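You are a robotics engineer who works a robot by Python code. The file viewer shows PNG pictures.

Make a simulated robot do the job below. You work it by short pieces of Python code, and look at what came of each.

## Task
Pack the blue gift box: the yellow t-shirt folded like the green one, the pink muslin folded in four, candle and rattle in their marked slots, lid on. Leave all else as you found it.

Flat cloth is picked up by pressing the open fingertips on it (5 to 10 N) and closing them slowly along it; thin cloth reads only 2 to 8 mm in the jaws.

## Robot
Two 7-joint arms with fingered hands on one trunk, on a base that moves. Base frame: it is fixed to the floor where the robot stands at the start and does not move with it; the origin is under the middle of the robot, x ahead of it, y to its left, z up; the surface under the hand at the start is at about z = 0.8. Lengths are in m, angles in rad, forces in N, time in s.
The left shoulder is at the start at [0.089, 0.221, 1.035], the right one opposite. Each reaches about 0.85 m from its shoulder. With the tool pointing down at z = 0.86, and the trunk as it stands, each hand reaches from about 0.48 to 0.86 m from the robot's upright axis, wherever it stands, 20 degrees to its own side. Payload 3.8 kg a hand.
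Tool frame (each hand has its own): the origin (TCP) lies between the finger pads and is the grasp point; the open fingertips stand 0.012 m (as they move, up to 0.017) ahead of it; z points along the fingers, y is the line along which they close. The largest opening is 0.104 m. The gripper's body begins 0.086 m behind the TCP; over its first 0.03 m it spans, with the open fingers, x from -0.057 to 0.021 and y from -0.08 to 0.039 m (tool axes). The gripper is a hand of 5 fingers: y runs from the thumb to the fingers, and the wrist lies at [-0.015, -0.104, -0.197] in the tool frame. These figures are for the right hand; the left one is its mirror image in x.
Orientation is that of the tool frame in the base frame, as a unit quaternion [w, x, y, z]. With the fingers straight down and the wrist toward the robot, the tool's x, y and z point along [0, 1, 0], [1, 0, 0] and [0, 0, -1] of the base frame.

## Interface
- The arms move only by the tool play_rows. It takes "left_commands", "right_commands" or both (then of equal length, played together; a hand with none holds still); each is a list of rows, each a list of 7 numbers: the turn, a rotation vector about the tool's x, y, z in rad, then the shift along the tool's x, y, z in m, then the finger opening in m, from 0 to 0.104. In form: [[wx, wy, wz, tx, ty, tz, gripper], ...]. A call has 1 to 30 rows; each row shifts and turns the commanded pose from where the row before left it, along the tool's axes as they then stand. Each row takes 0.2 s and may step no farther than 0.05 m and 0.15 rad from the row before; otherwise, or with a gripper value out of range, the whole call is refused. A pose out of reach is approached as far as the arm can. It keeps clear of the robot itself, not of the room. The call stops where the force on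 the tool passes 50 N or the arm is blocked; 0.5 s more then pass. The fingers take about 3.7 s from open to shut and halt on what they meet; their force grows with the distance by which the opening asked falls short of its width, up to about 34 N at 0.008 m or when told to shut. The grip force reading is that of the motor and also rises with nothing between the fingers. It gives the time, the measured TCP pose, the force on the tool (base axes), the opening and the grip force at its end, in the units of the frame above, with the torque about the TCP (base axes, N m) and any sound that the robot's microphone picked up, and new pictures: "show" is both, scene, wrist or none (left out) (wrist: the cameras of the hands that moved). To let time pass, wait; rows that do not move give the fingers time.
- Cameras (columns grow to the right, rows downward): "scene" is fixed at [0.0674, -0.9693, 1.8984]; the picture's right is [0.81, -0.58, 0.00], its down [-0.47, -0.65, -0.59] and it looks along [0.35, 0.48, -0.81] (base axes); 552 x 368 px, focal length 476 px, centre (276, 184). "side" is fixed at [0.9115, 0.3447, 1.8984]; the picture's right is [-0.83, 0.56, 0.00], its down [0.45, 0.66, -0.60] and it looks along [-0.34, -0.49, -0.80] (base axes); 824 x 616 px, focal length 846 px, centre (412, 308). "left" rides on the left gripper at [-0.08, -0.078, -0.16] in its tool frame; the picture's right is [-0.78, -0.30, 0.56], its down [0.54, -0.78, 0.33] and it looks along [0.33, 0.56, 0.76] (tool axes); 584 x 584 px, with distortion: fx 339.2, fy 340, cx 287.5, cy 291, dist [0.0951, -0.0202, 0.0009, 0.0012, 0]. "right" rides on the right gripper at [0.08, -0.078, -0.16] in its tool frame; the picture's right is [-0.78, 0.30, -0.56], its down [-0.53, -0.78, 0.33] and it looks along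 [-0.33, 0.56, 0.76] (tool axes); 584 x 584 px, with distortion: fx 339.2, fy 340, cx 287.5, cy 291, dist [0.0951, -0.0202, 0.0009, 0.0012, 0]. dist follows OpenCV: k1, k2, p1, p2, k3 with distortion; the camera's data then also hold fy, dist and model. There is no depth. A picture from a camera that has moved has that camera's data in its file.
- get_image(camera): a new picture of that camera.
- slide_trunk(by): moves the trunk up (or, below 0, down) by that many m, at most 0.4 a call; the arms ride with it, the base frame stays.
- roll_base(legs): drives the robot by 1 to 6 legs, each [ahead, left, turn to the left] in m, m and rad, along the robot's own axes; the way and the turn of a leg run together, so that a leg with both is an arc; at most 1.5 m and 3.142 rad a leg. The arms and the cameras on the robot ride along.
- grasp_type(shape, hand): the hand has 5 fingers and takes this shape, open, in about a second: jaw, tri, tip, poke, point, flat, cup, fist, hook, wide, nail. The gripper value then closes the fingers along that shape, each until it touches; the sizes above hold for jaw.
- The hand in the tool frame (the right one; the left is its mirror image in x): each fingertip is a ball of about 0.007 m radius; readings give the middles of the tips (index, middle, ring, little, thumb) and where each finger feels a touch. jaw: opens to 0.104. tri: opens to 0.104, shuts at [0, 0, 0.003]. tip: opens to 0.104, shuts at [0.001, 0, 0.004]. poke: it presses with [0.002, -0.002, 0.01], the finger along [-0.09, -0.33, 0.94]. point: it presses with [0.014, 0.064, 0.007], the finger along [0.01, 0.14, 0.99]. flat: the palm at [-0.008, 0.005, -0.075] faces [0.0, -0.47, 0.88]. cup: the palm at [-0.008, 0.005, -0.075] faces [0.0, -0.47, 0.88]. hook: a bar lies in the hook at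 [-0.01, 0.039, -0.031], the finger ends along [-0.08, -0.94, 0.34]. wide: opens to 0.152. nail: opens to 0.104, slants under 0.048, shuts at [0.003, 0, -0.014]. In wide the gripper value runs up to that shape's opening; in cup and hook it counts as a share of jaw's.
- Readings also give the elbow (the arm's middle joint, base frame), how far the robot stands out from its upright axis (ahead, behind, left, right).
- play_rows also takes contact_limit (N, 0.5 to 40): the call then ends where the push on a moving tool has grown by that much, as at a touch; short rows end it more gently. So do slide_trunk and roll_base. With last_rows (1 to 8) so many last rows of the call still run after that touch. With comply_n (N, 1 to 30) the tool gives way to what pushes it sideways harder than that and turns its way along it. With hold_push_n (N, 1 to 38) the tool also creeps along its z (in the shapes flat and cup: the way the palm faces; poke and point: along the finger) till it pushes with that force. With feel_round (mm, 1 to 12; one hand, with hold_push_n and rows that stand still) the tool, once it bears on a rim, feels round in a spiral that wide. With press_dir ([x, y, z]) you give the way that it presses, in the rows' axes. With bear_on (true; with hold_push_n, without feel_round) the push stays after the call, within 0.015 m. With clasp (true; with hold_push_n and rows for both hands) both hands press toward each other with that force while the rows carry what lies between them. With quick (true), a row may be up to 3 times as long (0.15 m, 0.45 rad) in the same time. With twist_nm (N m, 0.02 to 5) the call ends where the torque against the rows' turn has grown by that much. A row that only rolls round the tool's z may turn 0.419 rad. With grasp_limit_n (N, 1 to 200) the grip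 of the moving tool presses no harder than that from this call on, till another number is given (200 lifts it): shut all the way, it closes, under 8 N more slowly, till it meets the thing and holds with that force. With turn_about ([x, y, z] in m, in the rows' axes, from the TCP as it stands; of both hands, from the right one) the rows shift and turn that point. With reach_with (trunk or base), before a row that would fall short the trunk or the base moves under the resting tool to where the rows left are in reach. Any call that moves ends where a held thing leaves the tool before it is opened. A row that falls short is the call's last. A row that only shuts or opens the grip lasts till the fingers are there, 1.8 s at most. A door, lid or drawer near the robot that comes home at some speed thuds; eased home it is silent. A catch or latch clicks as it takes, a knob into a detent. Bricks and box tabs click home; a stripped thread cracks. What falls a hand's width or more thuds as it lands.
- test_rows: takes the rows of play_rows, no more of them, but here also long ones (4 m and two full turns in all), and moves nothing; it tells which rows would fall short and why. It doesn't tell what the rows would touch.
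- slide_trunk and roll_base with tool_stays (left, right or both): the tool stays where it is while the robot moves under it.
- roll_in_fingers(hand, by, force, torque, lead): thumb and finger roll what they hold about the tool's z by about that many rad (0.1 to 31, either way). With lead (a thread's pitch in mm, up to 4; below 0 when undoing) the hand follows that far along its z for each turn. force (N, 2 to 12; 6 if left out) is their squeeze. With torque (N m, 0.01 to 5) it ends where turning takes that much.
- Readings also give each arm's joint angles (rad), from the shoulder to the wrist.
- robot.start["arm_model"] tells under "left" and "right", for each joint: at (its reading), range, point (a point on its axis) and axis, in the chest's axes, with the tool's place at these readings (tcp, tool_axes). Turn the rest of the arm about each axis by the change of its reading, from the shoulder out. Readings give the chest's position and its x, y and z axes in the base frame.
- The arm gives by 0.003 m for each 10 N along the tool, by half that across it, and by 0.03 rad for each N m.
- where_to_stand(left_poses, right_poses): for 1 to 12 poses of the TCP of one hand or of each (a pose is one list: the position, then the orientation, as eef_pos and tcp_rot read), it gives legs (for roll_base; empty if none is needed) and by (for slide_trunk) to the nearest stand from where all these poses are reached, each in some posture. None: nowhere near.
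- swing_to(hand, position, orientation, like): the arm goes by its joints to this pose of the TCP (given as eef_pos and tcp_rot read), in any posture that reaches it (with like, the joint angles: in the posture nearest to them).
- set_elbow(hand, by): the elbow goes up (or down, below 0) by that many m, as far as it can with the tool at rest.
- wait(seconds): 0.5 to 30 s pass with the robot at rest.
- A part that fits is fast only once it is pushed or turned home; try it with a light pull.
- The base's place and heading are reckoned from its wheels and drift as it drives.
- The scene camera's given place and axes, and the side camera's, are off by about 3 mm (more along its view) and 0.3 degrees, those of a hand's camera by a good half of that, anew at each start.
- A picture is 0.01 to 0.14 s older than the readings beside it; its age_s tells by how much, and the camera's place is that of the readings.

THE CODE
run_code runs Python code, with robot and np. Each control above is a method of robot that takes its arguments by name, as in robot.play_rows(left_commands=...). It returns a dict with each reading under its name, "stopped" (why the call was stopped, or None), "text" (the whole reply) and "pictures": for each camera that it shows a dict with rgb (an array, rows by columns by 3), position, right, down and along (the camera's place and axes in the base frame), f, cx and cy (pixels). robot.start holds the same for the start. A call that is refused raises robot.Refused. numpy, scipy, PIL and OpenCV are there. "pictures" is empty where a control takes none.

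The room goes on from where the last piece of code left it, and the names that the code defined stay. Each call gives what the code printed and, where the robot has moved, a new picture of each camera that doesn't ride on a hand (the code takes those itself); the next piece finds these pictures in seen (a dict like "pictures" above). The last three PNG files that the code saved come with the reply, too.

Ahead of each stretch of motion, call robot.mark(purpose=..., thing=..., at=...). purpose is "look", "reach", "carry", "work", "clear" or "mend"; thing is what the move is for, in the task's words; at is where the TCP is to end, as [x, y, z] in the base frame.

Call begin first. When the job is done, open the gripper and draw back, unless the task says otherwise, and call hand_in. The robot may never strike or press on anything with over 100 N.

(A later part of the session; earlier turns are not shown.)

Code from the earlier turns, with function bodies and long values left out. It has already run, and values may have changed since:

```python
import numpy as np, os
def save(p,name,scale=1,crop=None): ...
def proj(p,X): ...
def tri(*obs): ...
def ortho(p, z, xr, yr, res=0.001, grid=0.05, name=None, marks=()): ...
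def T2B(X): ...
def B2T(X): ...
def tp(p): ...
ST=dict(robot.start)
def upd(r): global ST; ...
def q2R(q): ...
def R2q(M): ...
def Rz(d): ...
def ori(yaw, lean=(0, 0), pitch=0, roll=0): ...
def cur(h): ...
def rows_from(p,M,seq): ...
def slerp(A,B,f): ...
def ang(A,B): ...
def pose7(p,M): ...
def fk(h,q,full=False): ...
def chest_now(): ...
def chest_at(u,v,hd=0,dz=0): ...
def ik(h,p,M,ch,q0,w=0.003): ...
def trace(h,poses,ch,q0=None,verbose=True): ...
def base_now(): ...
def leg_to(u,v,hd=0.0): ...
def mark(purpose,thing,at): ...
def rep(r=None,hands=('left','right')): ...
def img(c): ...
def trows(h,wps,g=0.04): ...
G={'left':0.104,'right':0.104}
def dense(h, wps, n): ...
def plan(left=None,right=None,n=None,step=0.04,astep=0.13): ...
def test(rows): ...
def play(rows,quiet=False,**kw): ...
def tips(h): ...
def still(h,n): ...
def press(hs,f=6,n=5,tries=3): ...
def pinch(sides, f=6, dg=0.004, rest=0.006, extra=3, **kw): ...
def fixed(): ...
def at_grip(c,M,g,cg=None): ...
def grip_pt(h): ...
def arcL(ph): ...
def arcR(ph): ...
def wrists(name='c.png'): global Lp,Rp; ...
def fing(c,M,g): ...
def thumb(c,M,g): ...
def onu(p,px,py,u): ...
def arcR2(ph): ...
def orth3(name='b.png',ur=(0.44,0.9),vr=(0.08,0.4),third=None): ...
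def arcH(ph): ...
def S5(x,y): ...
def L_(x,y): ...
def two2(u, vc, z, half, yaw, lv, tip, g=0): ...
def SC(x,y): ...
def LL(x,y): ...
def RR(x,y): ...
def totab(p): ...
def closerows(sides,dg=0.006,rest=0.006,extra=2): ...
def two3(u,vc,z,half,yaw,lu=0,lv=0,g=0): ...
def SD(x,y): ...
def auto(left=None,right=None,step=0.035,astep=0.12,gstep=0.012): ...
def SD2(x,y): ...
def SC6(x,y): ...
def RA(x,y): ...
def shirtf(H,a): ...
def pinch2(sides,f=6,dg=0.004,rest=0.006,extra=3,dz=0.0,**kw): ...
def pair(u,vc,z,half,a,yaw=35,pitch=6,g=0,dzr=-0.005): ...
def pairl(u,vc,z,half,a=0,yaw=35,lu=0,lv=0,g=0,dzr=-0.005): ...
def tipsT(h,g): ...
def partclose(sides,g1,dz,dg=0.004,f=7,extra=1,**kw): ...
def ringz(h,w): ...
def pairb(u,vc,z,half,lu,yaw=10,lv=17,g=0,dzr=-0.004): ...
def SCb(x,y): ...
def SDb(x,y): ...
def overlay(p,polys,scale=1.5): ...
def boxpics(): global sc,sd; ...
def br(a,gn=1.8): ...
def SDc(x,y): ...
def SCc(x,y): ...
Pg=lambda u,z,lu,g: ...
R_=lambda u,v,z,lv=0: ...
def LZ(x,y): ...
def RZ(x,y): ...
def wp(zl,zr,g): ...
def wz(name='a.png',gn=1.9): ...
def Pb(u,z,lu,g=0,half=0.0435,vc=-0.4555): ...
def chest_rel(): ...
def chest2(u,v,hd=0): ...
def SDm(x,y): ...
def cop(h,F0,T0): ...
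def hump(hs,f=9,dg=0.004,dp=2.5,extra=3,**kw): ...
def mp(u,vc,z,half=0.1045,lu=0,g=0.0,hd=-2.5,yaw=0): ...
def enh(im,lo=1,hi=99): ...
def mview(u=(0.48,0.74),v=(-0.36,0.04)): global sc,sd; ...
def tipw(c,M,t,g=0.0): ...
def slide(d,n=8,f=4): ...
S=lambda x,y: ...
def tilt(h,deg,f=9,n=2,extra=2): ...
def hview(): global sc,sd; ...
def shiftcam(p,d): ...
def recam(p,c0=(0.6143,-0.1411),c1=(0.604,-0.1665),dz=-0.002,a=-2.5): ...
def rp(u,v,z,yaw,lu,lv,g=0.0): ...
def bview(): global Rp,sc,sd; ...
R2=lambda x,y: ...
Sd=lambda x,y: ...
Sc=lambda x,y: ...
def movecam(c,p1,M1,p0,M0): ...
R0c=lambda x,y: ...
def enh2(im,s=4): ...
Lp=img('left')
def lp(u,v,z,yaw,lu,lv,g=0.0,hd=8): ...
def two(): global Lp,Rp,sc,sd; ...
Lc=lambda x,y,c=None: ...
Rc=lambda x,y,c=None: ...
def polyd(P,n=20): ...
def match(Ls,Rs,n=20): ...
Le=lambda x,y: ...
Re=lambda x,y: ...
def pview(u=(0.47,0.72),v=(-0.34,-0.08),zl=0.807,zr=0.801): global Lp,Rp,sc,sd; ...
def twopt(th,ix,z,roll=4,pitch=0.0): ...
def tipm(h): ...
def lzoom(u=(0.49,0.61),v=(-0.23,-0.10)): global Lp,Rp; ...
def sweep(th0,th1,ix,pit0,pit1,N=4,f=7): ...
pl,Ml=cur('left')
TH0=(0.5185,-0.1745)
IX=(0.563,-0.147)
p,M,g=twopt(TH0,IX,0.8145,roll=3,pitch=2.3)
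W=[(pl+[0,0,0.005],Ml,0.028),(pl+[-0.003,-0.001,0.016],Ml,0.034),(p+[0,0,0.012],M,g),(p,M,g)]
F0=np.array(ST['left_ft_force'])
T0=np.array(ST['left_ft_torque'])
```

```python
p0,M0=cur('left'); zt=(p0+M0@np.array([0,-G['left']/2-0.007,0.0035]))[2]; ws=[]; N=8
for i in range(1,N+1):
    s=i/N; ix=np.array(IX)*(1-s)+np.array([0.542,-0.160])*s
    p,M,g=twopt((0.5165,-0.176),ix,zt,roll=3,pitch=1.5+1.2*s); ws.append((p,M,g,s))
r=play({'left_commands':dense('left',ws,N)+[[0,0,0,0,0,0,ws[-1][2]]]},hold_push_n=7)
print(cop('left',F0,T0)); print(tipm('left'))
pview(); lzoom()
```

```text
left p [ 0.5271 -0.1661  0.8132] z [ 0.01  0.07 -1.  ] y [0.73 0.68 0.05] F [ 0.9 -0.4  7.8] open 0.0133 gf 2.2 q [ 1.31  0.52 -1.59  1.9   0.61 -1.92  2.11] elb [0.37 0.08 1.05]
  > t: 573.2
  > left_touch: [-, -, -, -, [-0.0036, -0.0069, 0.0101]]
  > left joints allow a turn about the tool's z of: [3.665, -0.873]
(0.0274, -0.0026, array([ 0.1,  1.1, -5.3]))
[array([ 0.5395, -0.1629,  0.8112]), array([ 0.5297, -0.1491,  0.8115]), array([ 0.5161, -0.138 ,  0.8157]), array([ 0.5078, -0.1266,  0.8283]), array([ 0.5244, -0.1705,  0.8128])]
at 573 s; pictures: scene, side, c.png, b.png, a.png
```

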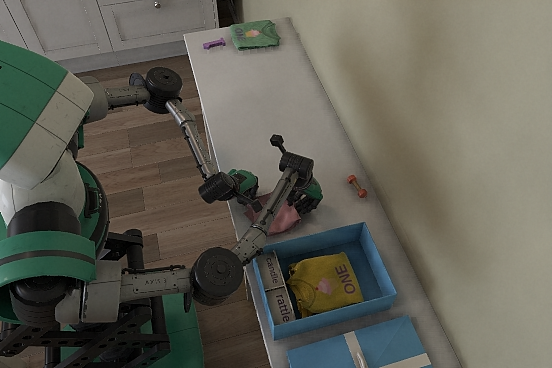

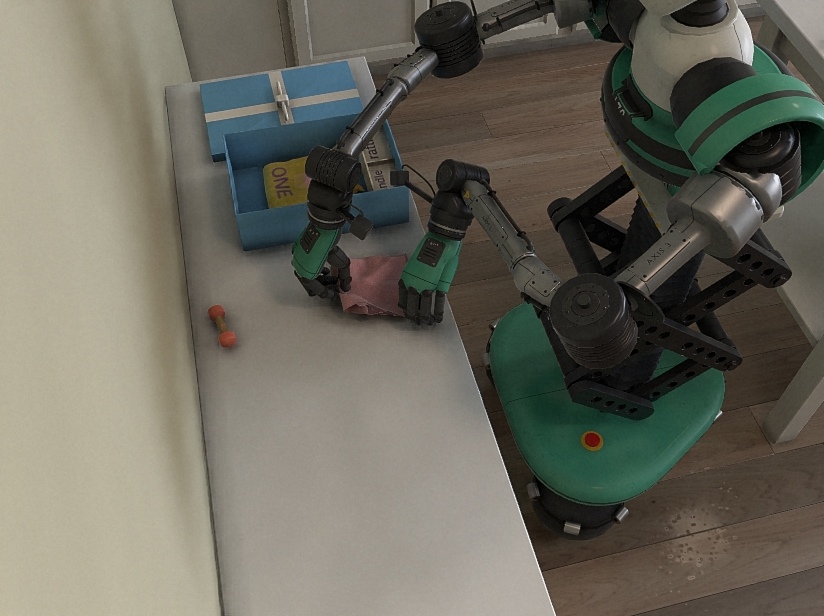

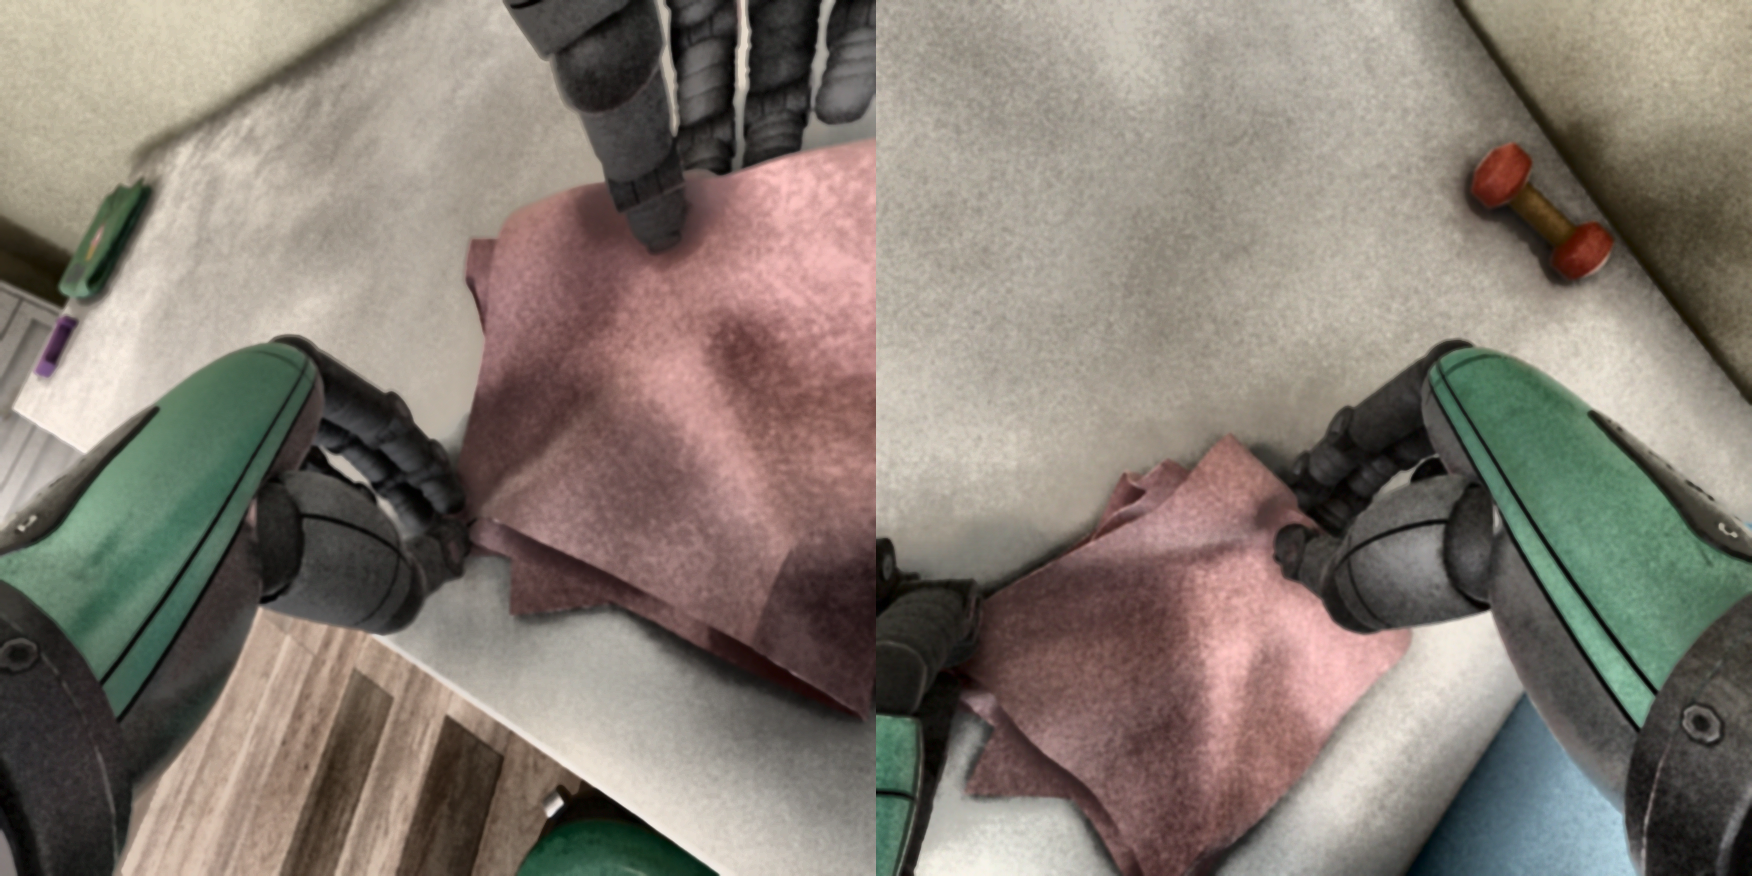

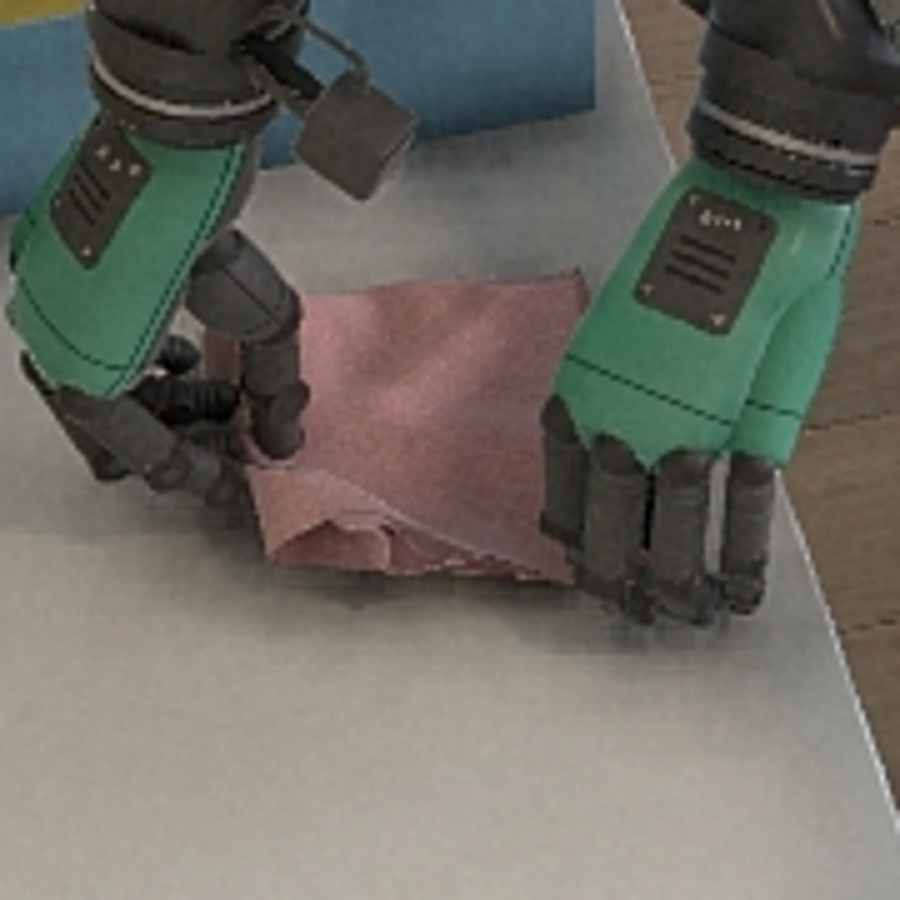

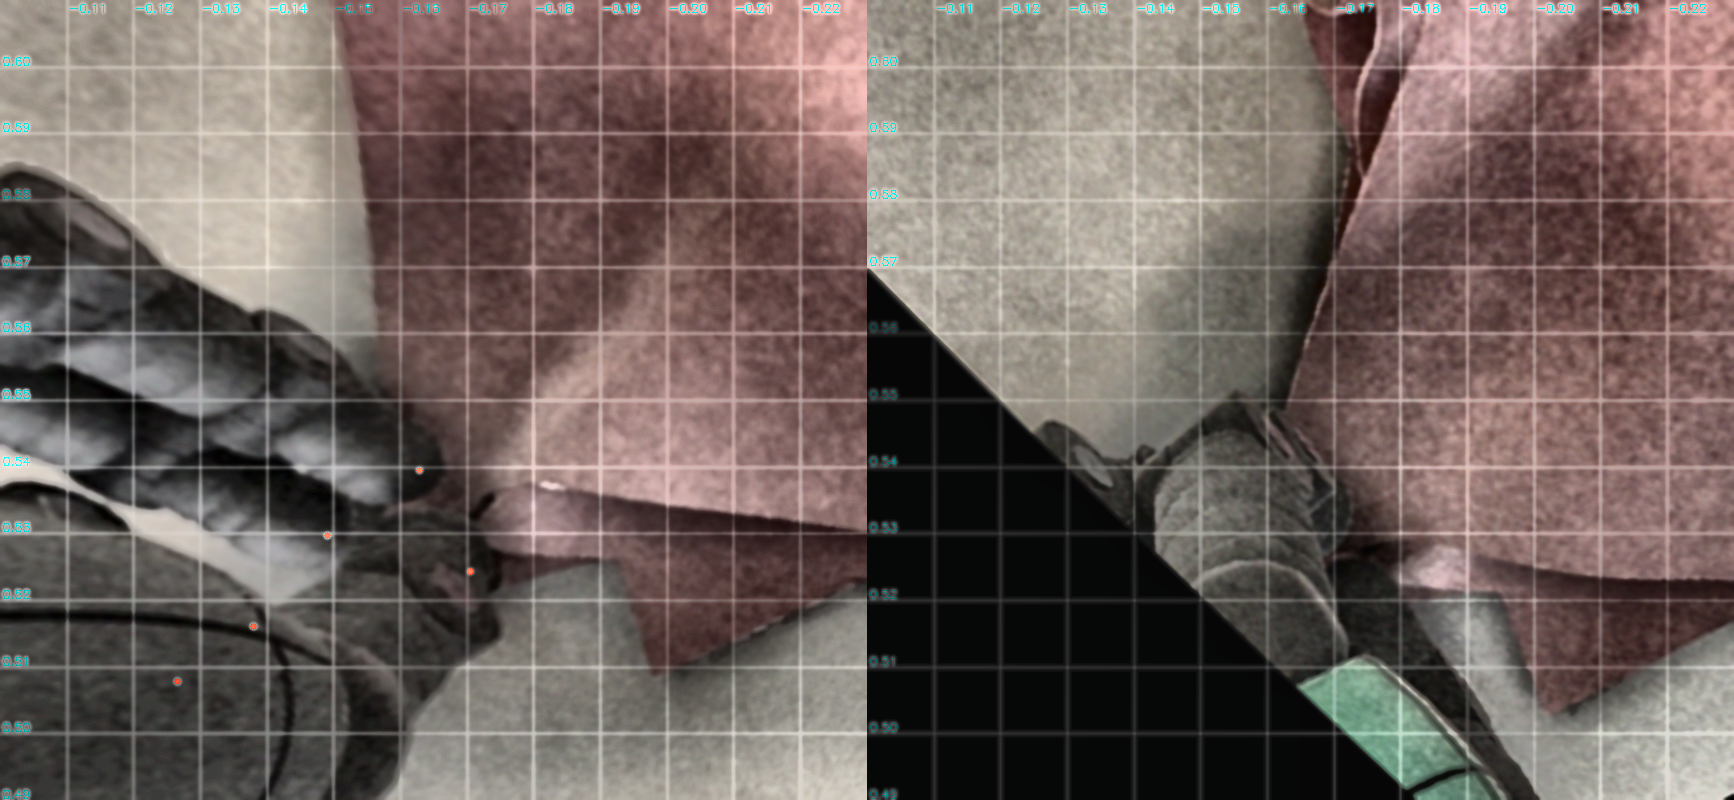

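```python
mark('mend','pink muslin',(0.63,-0.24,0.88))
R=[rp(0.636,-0.226,0.823,15,26,0,0.0),rp(0.637,-0.226,0.824,15,26,0,0.014),rp(0.641,-0.226,0.826,15,26,0,0.028),rp(0.66,-0.228,0.832,15,24,0,0.036),rp(0.668,-0.24,0.86,15,20,-3,0.04),rp(0.65,-0.275,0.885,15,14,-8,0.045)]
r=play(auto(right=R,step=0.014,gstep=0.007))
pl,Ml=cur('left')
L=[(pl+[0,0,0.005],Ml,0.022),(pl+[0,0.003,0.025],Ml,0.03),(np.array([0.57,-0.14,0.875]),ori(15,lean=(3,5)),0.04),(np.array([0.615,-0.135,0.885]),ori(-12,lean=(8,12)),0.045)]
rows=auto(left=L,step=0.016,astep=0.13,gstep=0.008); test(rows)
r=play(rows)
pview((0.47,0.70),(-0.34,-0.10))
```

```text
right p [ 0.6502 -0.2749  0.8856] z [-0.23  0.15 -0.96] y [ 0.95  0.23 -0.2 ] F [-0.3  0.4  0.8] open 0.0444 gf 0.1 q [ 1.38  0.4  -1.27  1.36  1.12 -1.2   0.71] elb [ 0.36 -0.57  1.07]
  > t: 576.8
  > left_touch: [-, -, -, -, [-0.0042, -0.0093, 0.0109]]
  > right joints allow a turn about the tool's z of: [1.396, -1.222]
rows 10 | every row is in reach
left p [ 0.6157 -0.1346  0.88  ] z [-0.15 -0.2  -0.97] y [ 0.97 -0.22 -0.1 ] F [-0.  -0.2 -0.5] open 0.0447 gf 0.0 q [ 1.4   0.94 -1.4   1.81  1.15 -0.99  0.84] elb [0.32 0.18 1.09]
  > t: 579.3
  > left joints allow a turn about the tool's z of: [2.269, -2.618]
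at 579 s; pictures: scene, side, a.png, c.png, b.png
```

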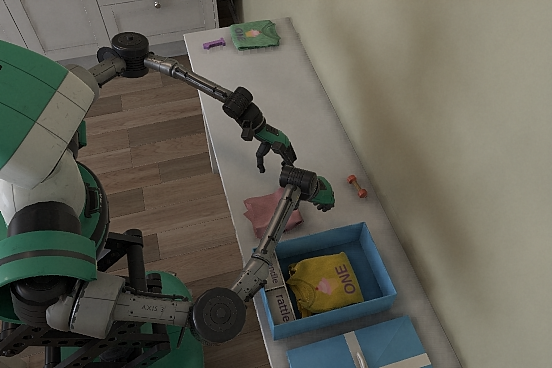

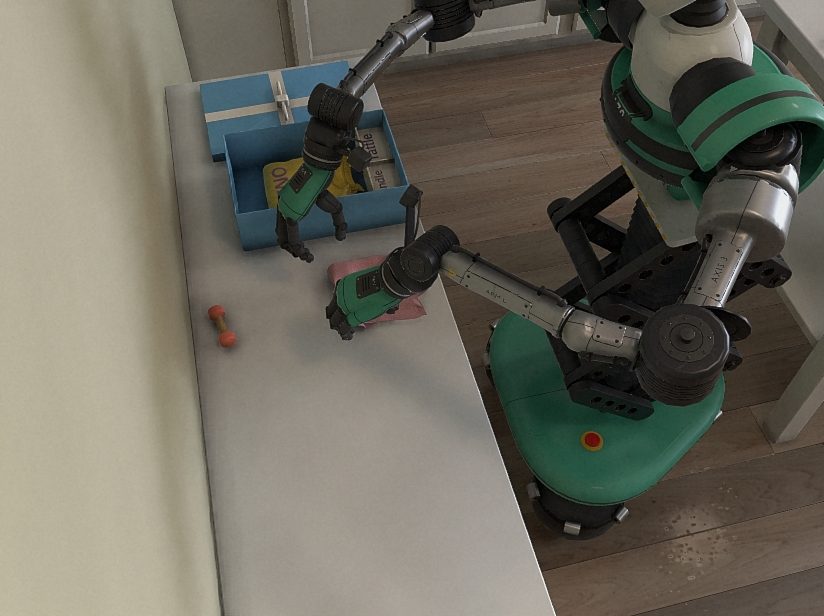

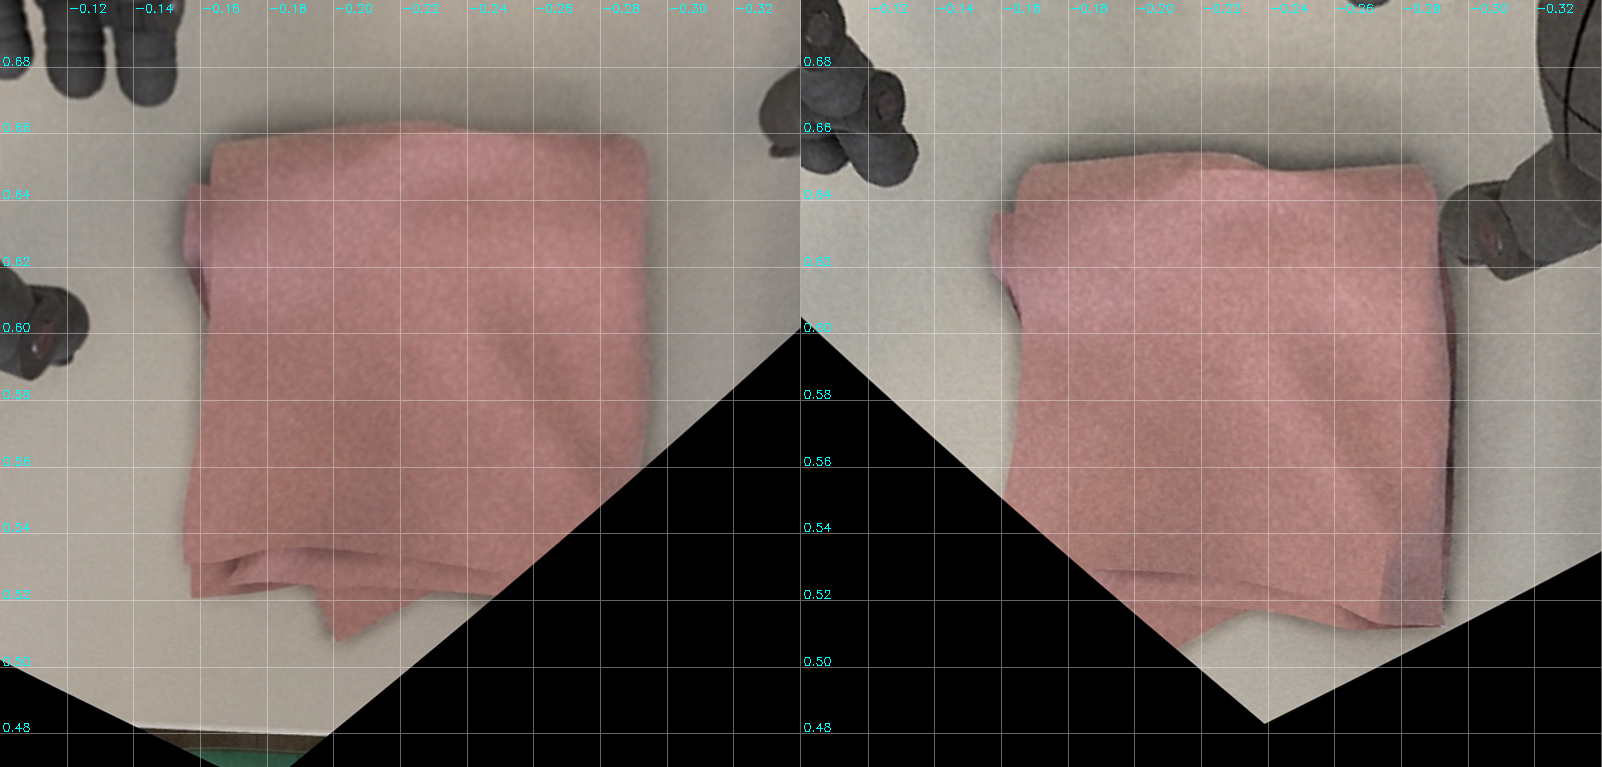

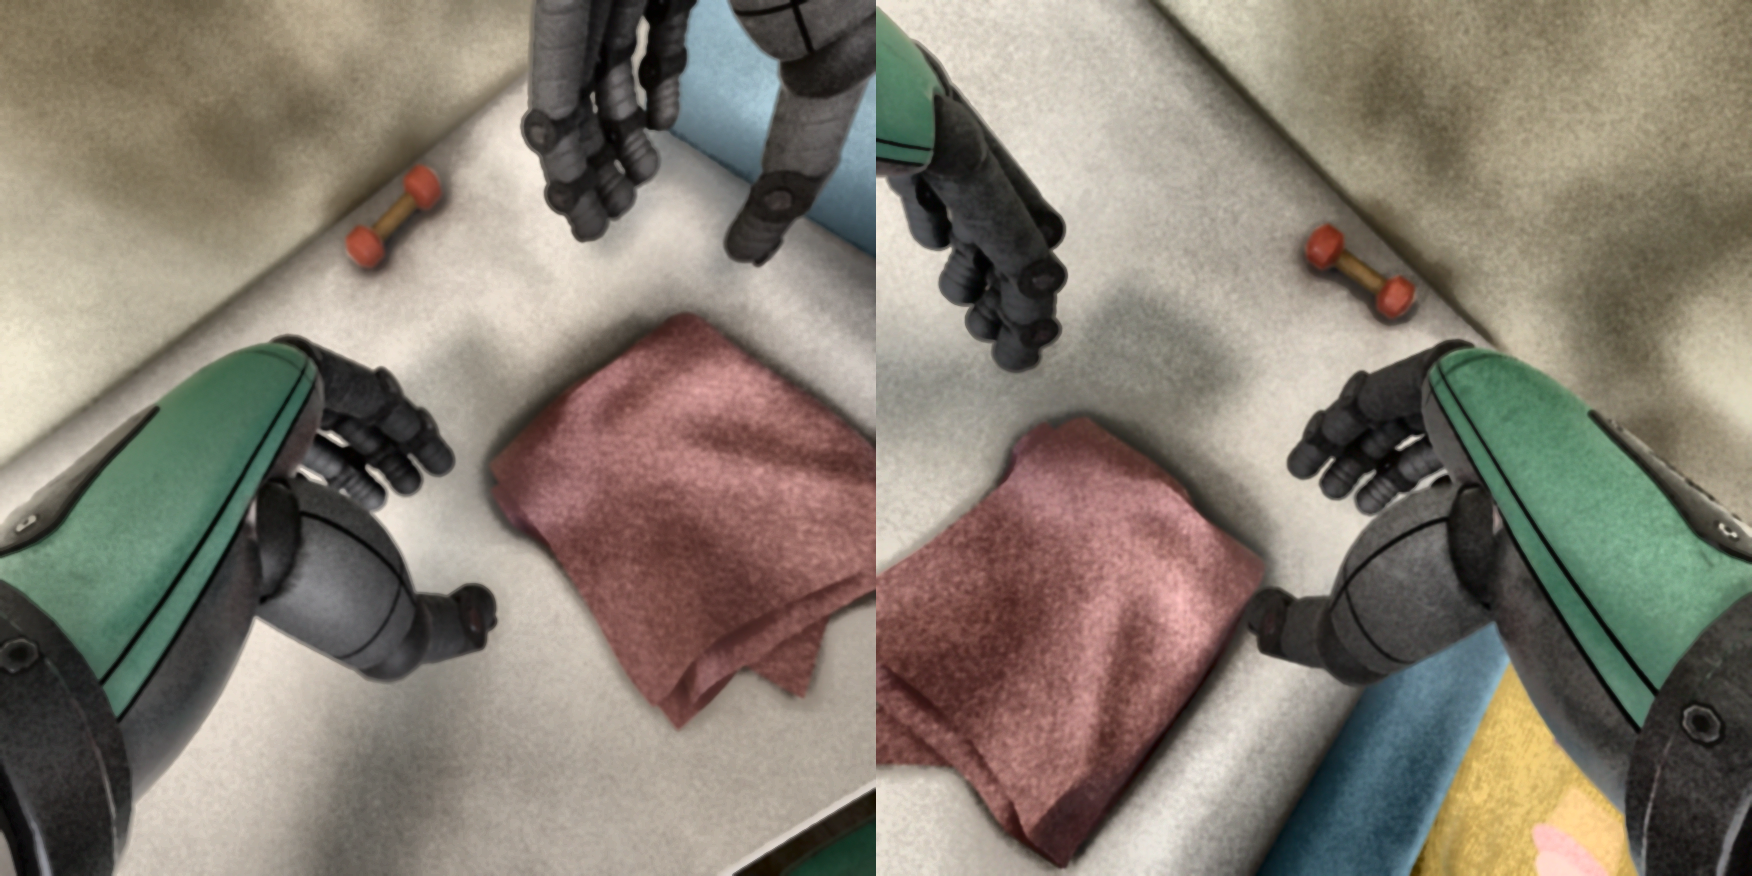

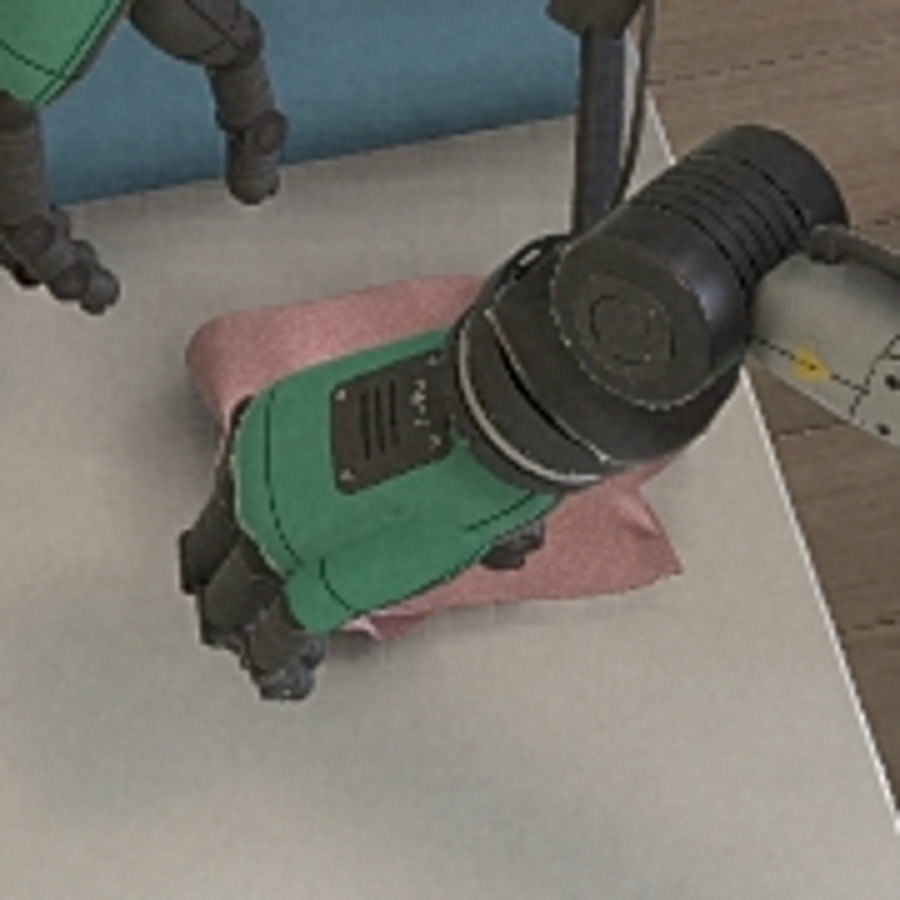

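```python
mark('reach','pink muslin',(0.635,-0.229,0.808))
M=ori(-1,pitch=0.0)
R=[(np.array([0.64,-0.24,0.86]),ori(3,lean=(4,-2)),0.046),(np.array([0.635,-0.229,0.835]),M,0.046),(np.array([0.635,-0.229,0.8135]),M,0.046)]
L=[(np.array([0.61,-0.08,0.90]),ori(-25,lean=(4,8)),0.03),(np.array([0.60,-0.045,0.91]),ori(-38,lean=(2,4)),0.015),(np.array([0.60,-0.035,0.915]),ori(-45),0.0)]
rows=auto(left=L,right=R,step=0.016,astep=0.13); test(rows)
r=play(rows,quiet=True)
F0=np.array(ST['right_ft_force']); T0=np.array(ST['right_ft_torque'])
press(['right'],f=8,n=4)
print(cop('right',F0,T0)); print(tipm('right'))
pview((0.47,0.70),(-0.34,-0.10))
```

```text
rows 8 | every row is in reach
right p [ 0.6354 -0.229   0.8101] z [-0.  0. -1.] y [ 1.   -0.02 -0.  ] F [-0.2 -0.7  8.6] open 0.0458 gf 0.1 q [ 1.32  0.25 -1.49  1.42  0.59 -1.26  1.26] elb [ 0.37 -0.52  1.04]
(-0.0371, -0.0022, array([-0.8,  0.3, -7.9]))
[array([ 0.6649, -0.2238,  0.8059]), array([ 0.6648, -0.2406,  0.8059]), array([ 0.6645, -0.2578,  0.8099]), array([ 0.6663, -0.2723,  0.8216]), array([ 0.6041, -0.2284,  0.8069])]
at 583 s; pictures: scene, side, a.png, c.png, b.png
```

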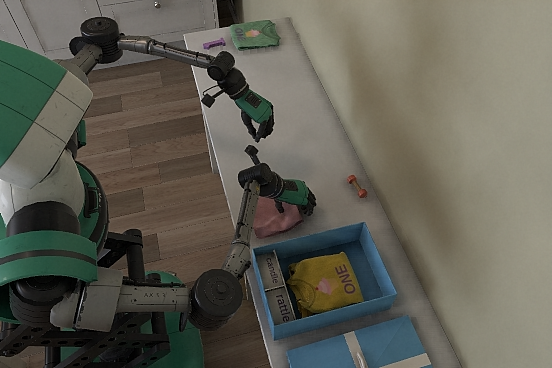

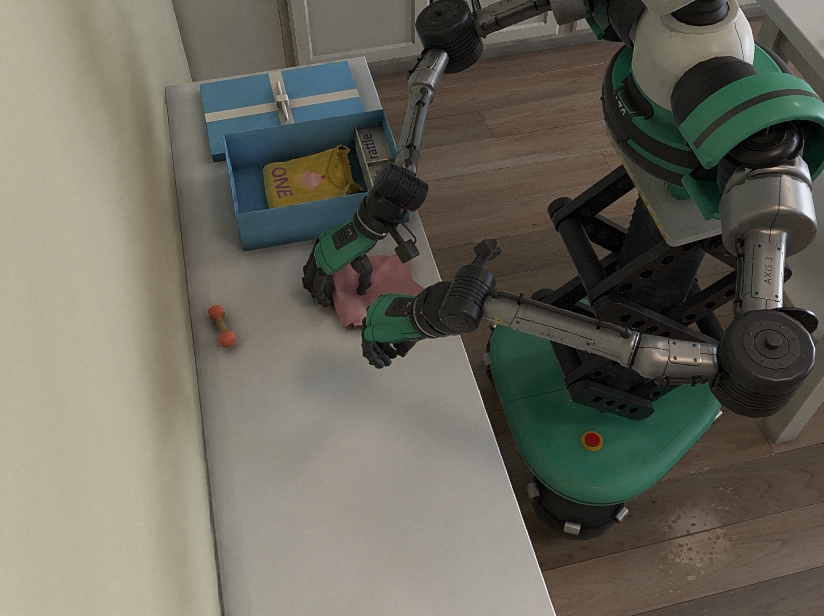

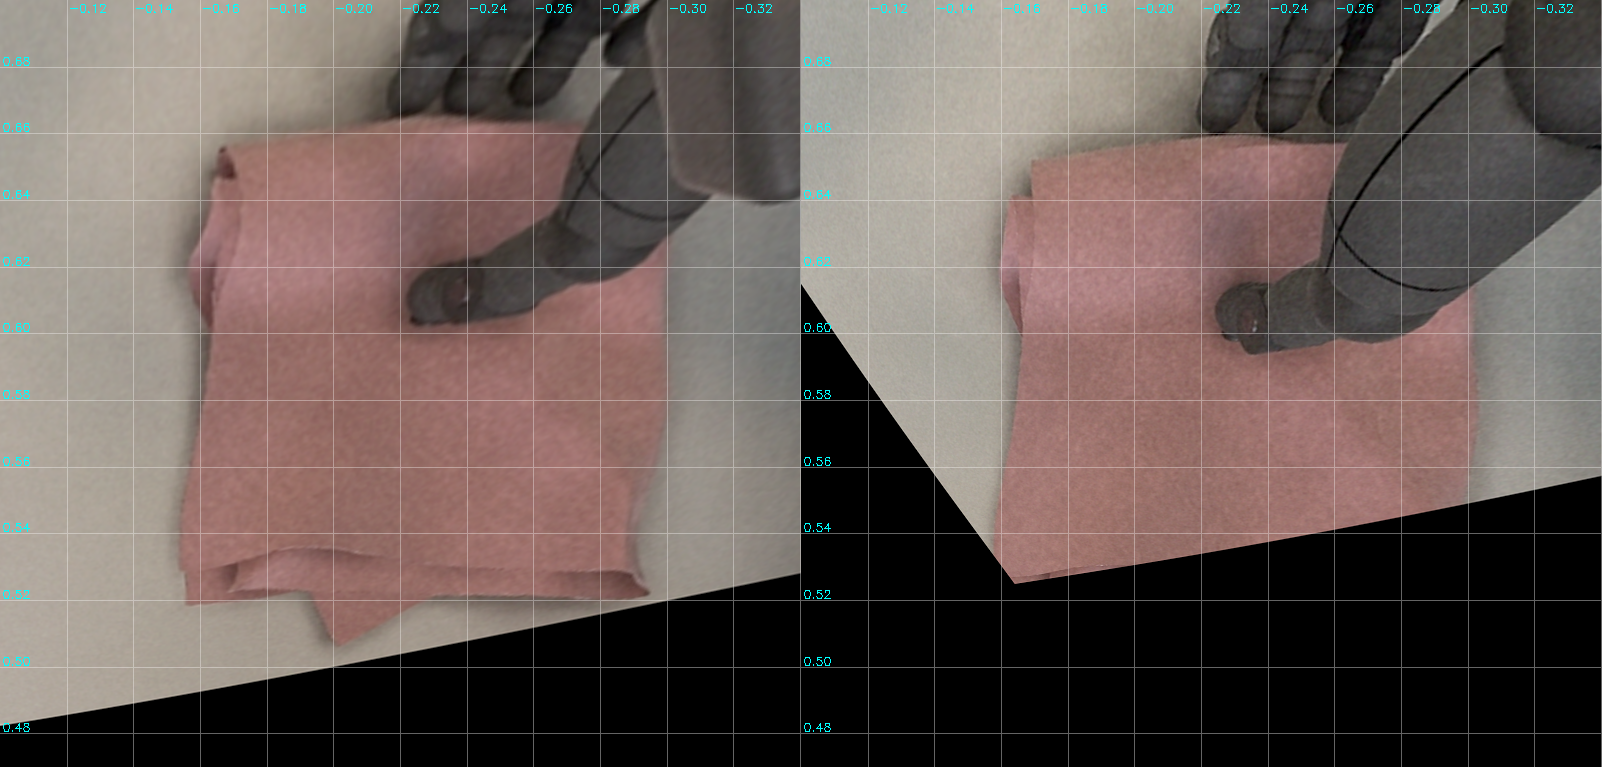

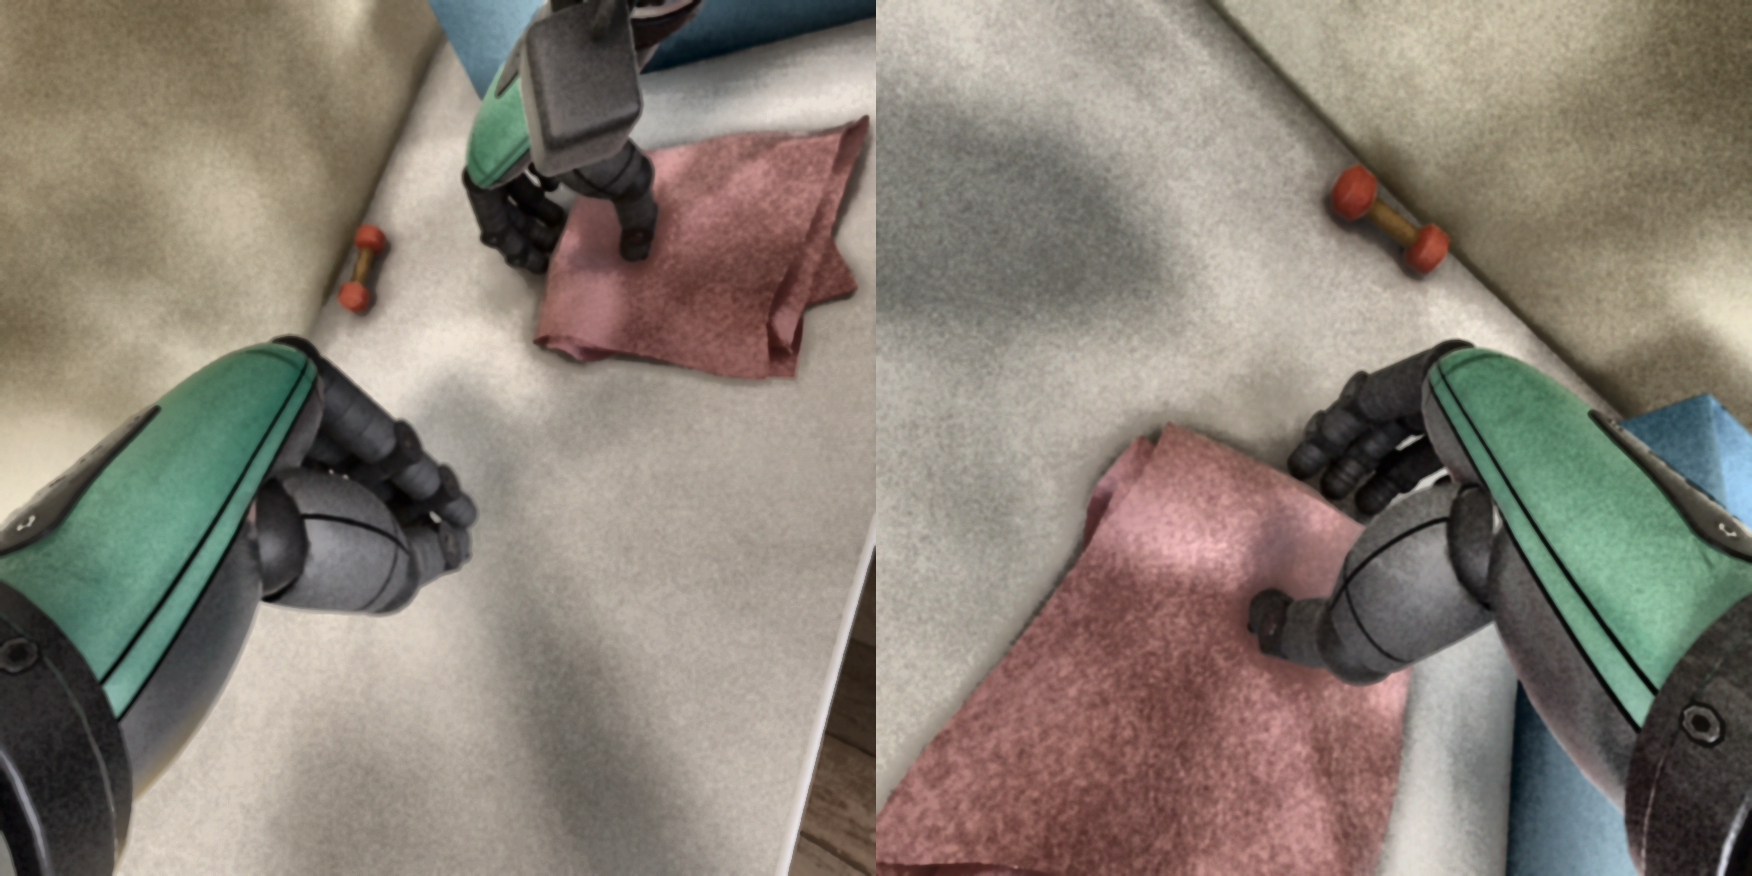

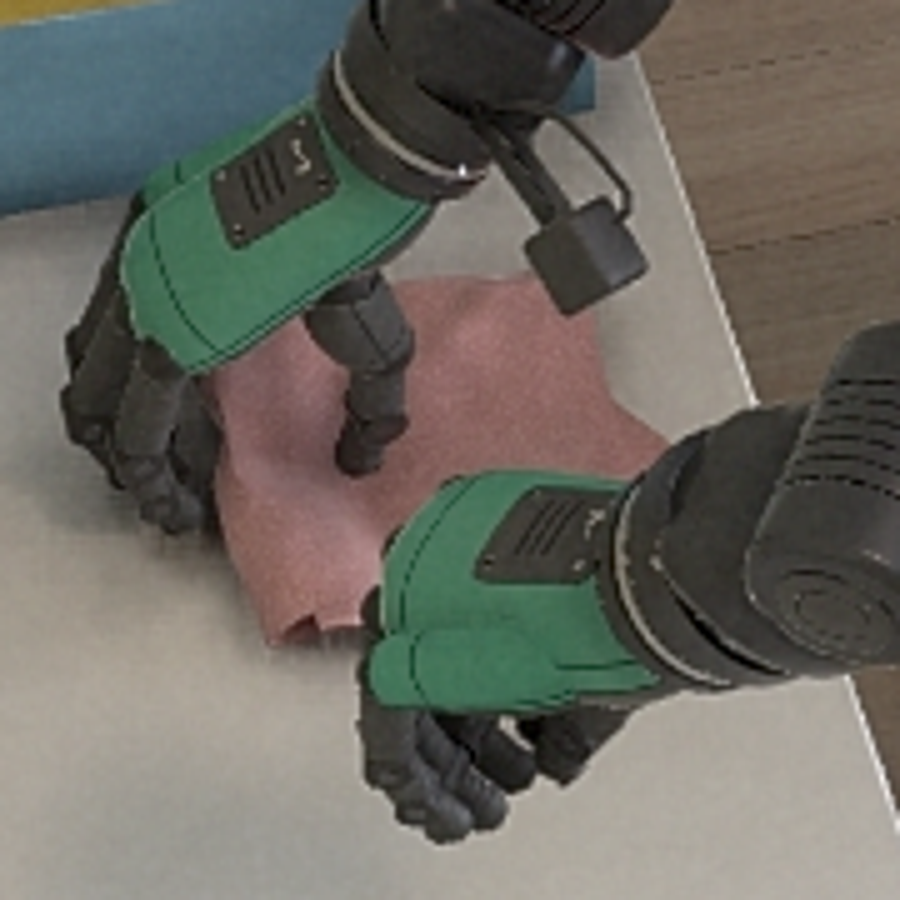

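```python
mark('work','pink muslin',(0.635,-0.229,0.808))
tilt('right',-1.5,f=8); print(cop('right',F0,T0))
r=hump(['right'],f=8,dp=1.0,grasp_limit_n=14)
print(tipm('right'))
pview((0.47,0.70),(-0.34,-0.10))
```

```text
(-0.012, -0.0064, array([ 0.3,  0. , -7.5]))
right p [ 0.6357 -0.2289  0.8091] z [-0.01 -0.   -1.  ] y [ 1.   -0.02 -0.01] F [ 1.2 -0.1  8.4] open 0.0081 gf 13.8 q [ 1.31  0.25 -1.49  1.42  0.59 -1.26  1.25] elb [ 0.37 -0.52  1.04]
  > t: 588.0
  > left_mean force: [-0.27, -0.44, -0.52]
  > right_mean force: [1.14, -0.82, 8.64]
  > right_touch: [[0.0101, 0.0122, 0.0121], -, -, -, -]
  > right joints allow a turn about the tool's z of: [1.222, -1.92]
[array([ 0.6474, -0.2234,  0.805 ]), array([ 0.6455, -0.2405,  0.8062]), array([ 0.6418, -0.2565,  0.8075]), array([ 0.643 , -0.2719,  0.8215]), array([ 0.6308, -0.228 ,  0.8088])]
at 588 s; pictures: scene, side, a.png, c.png, b.png
```

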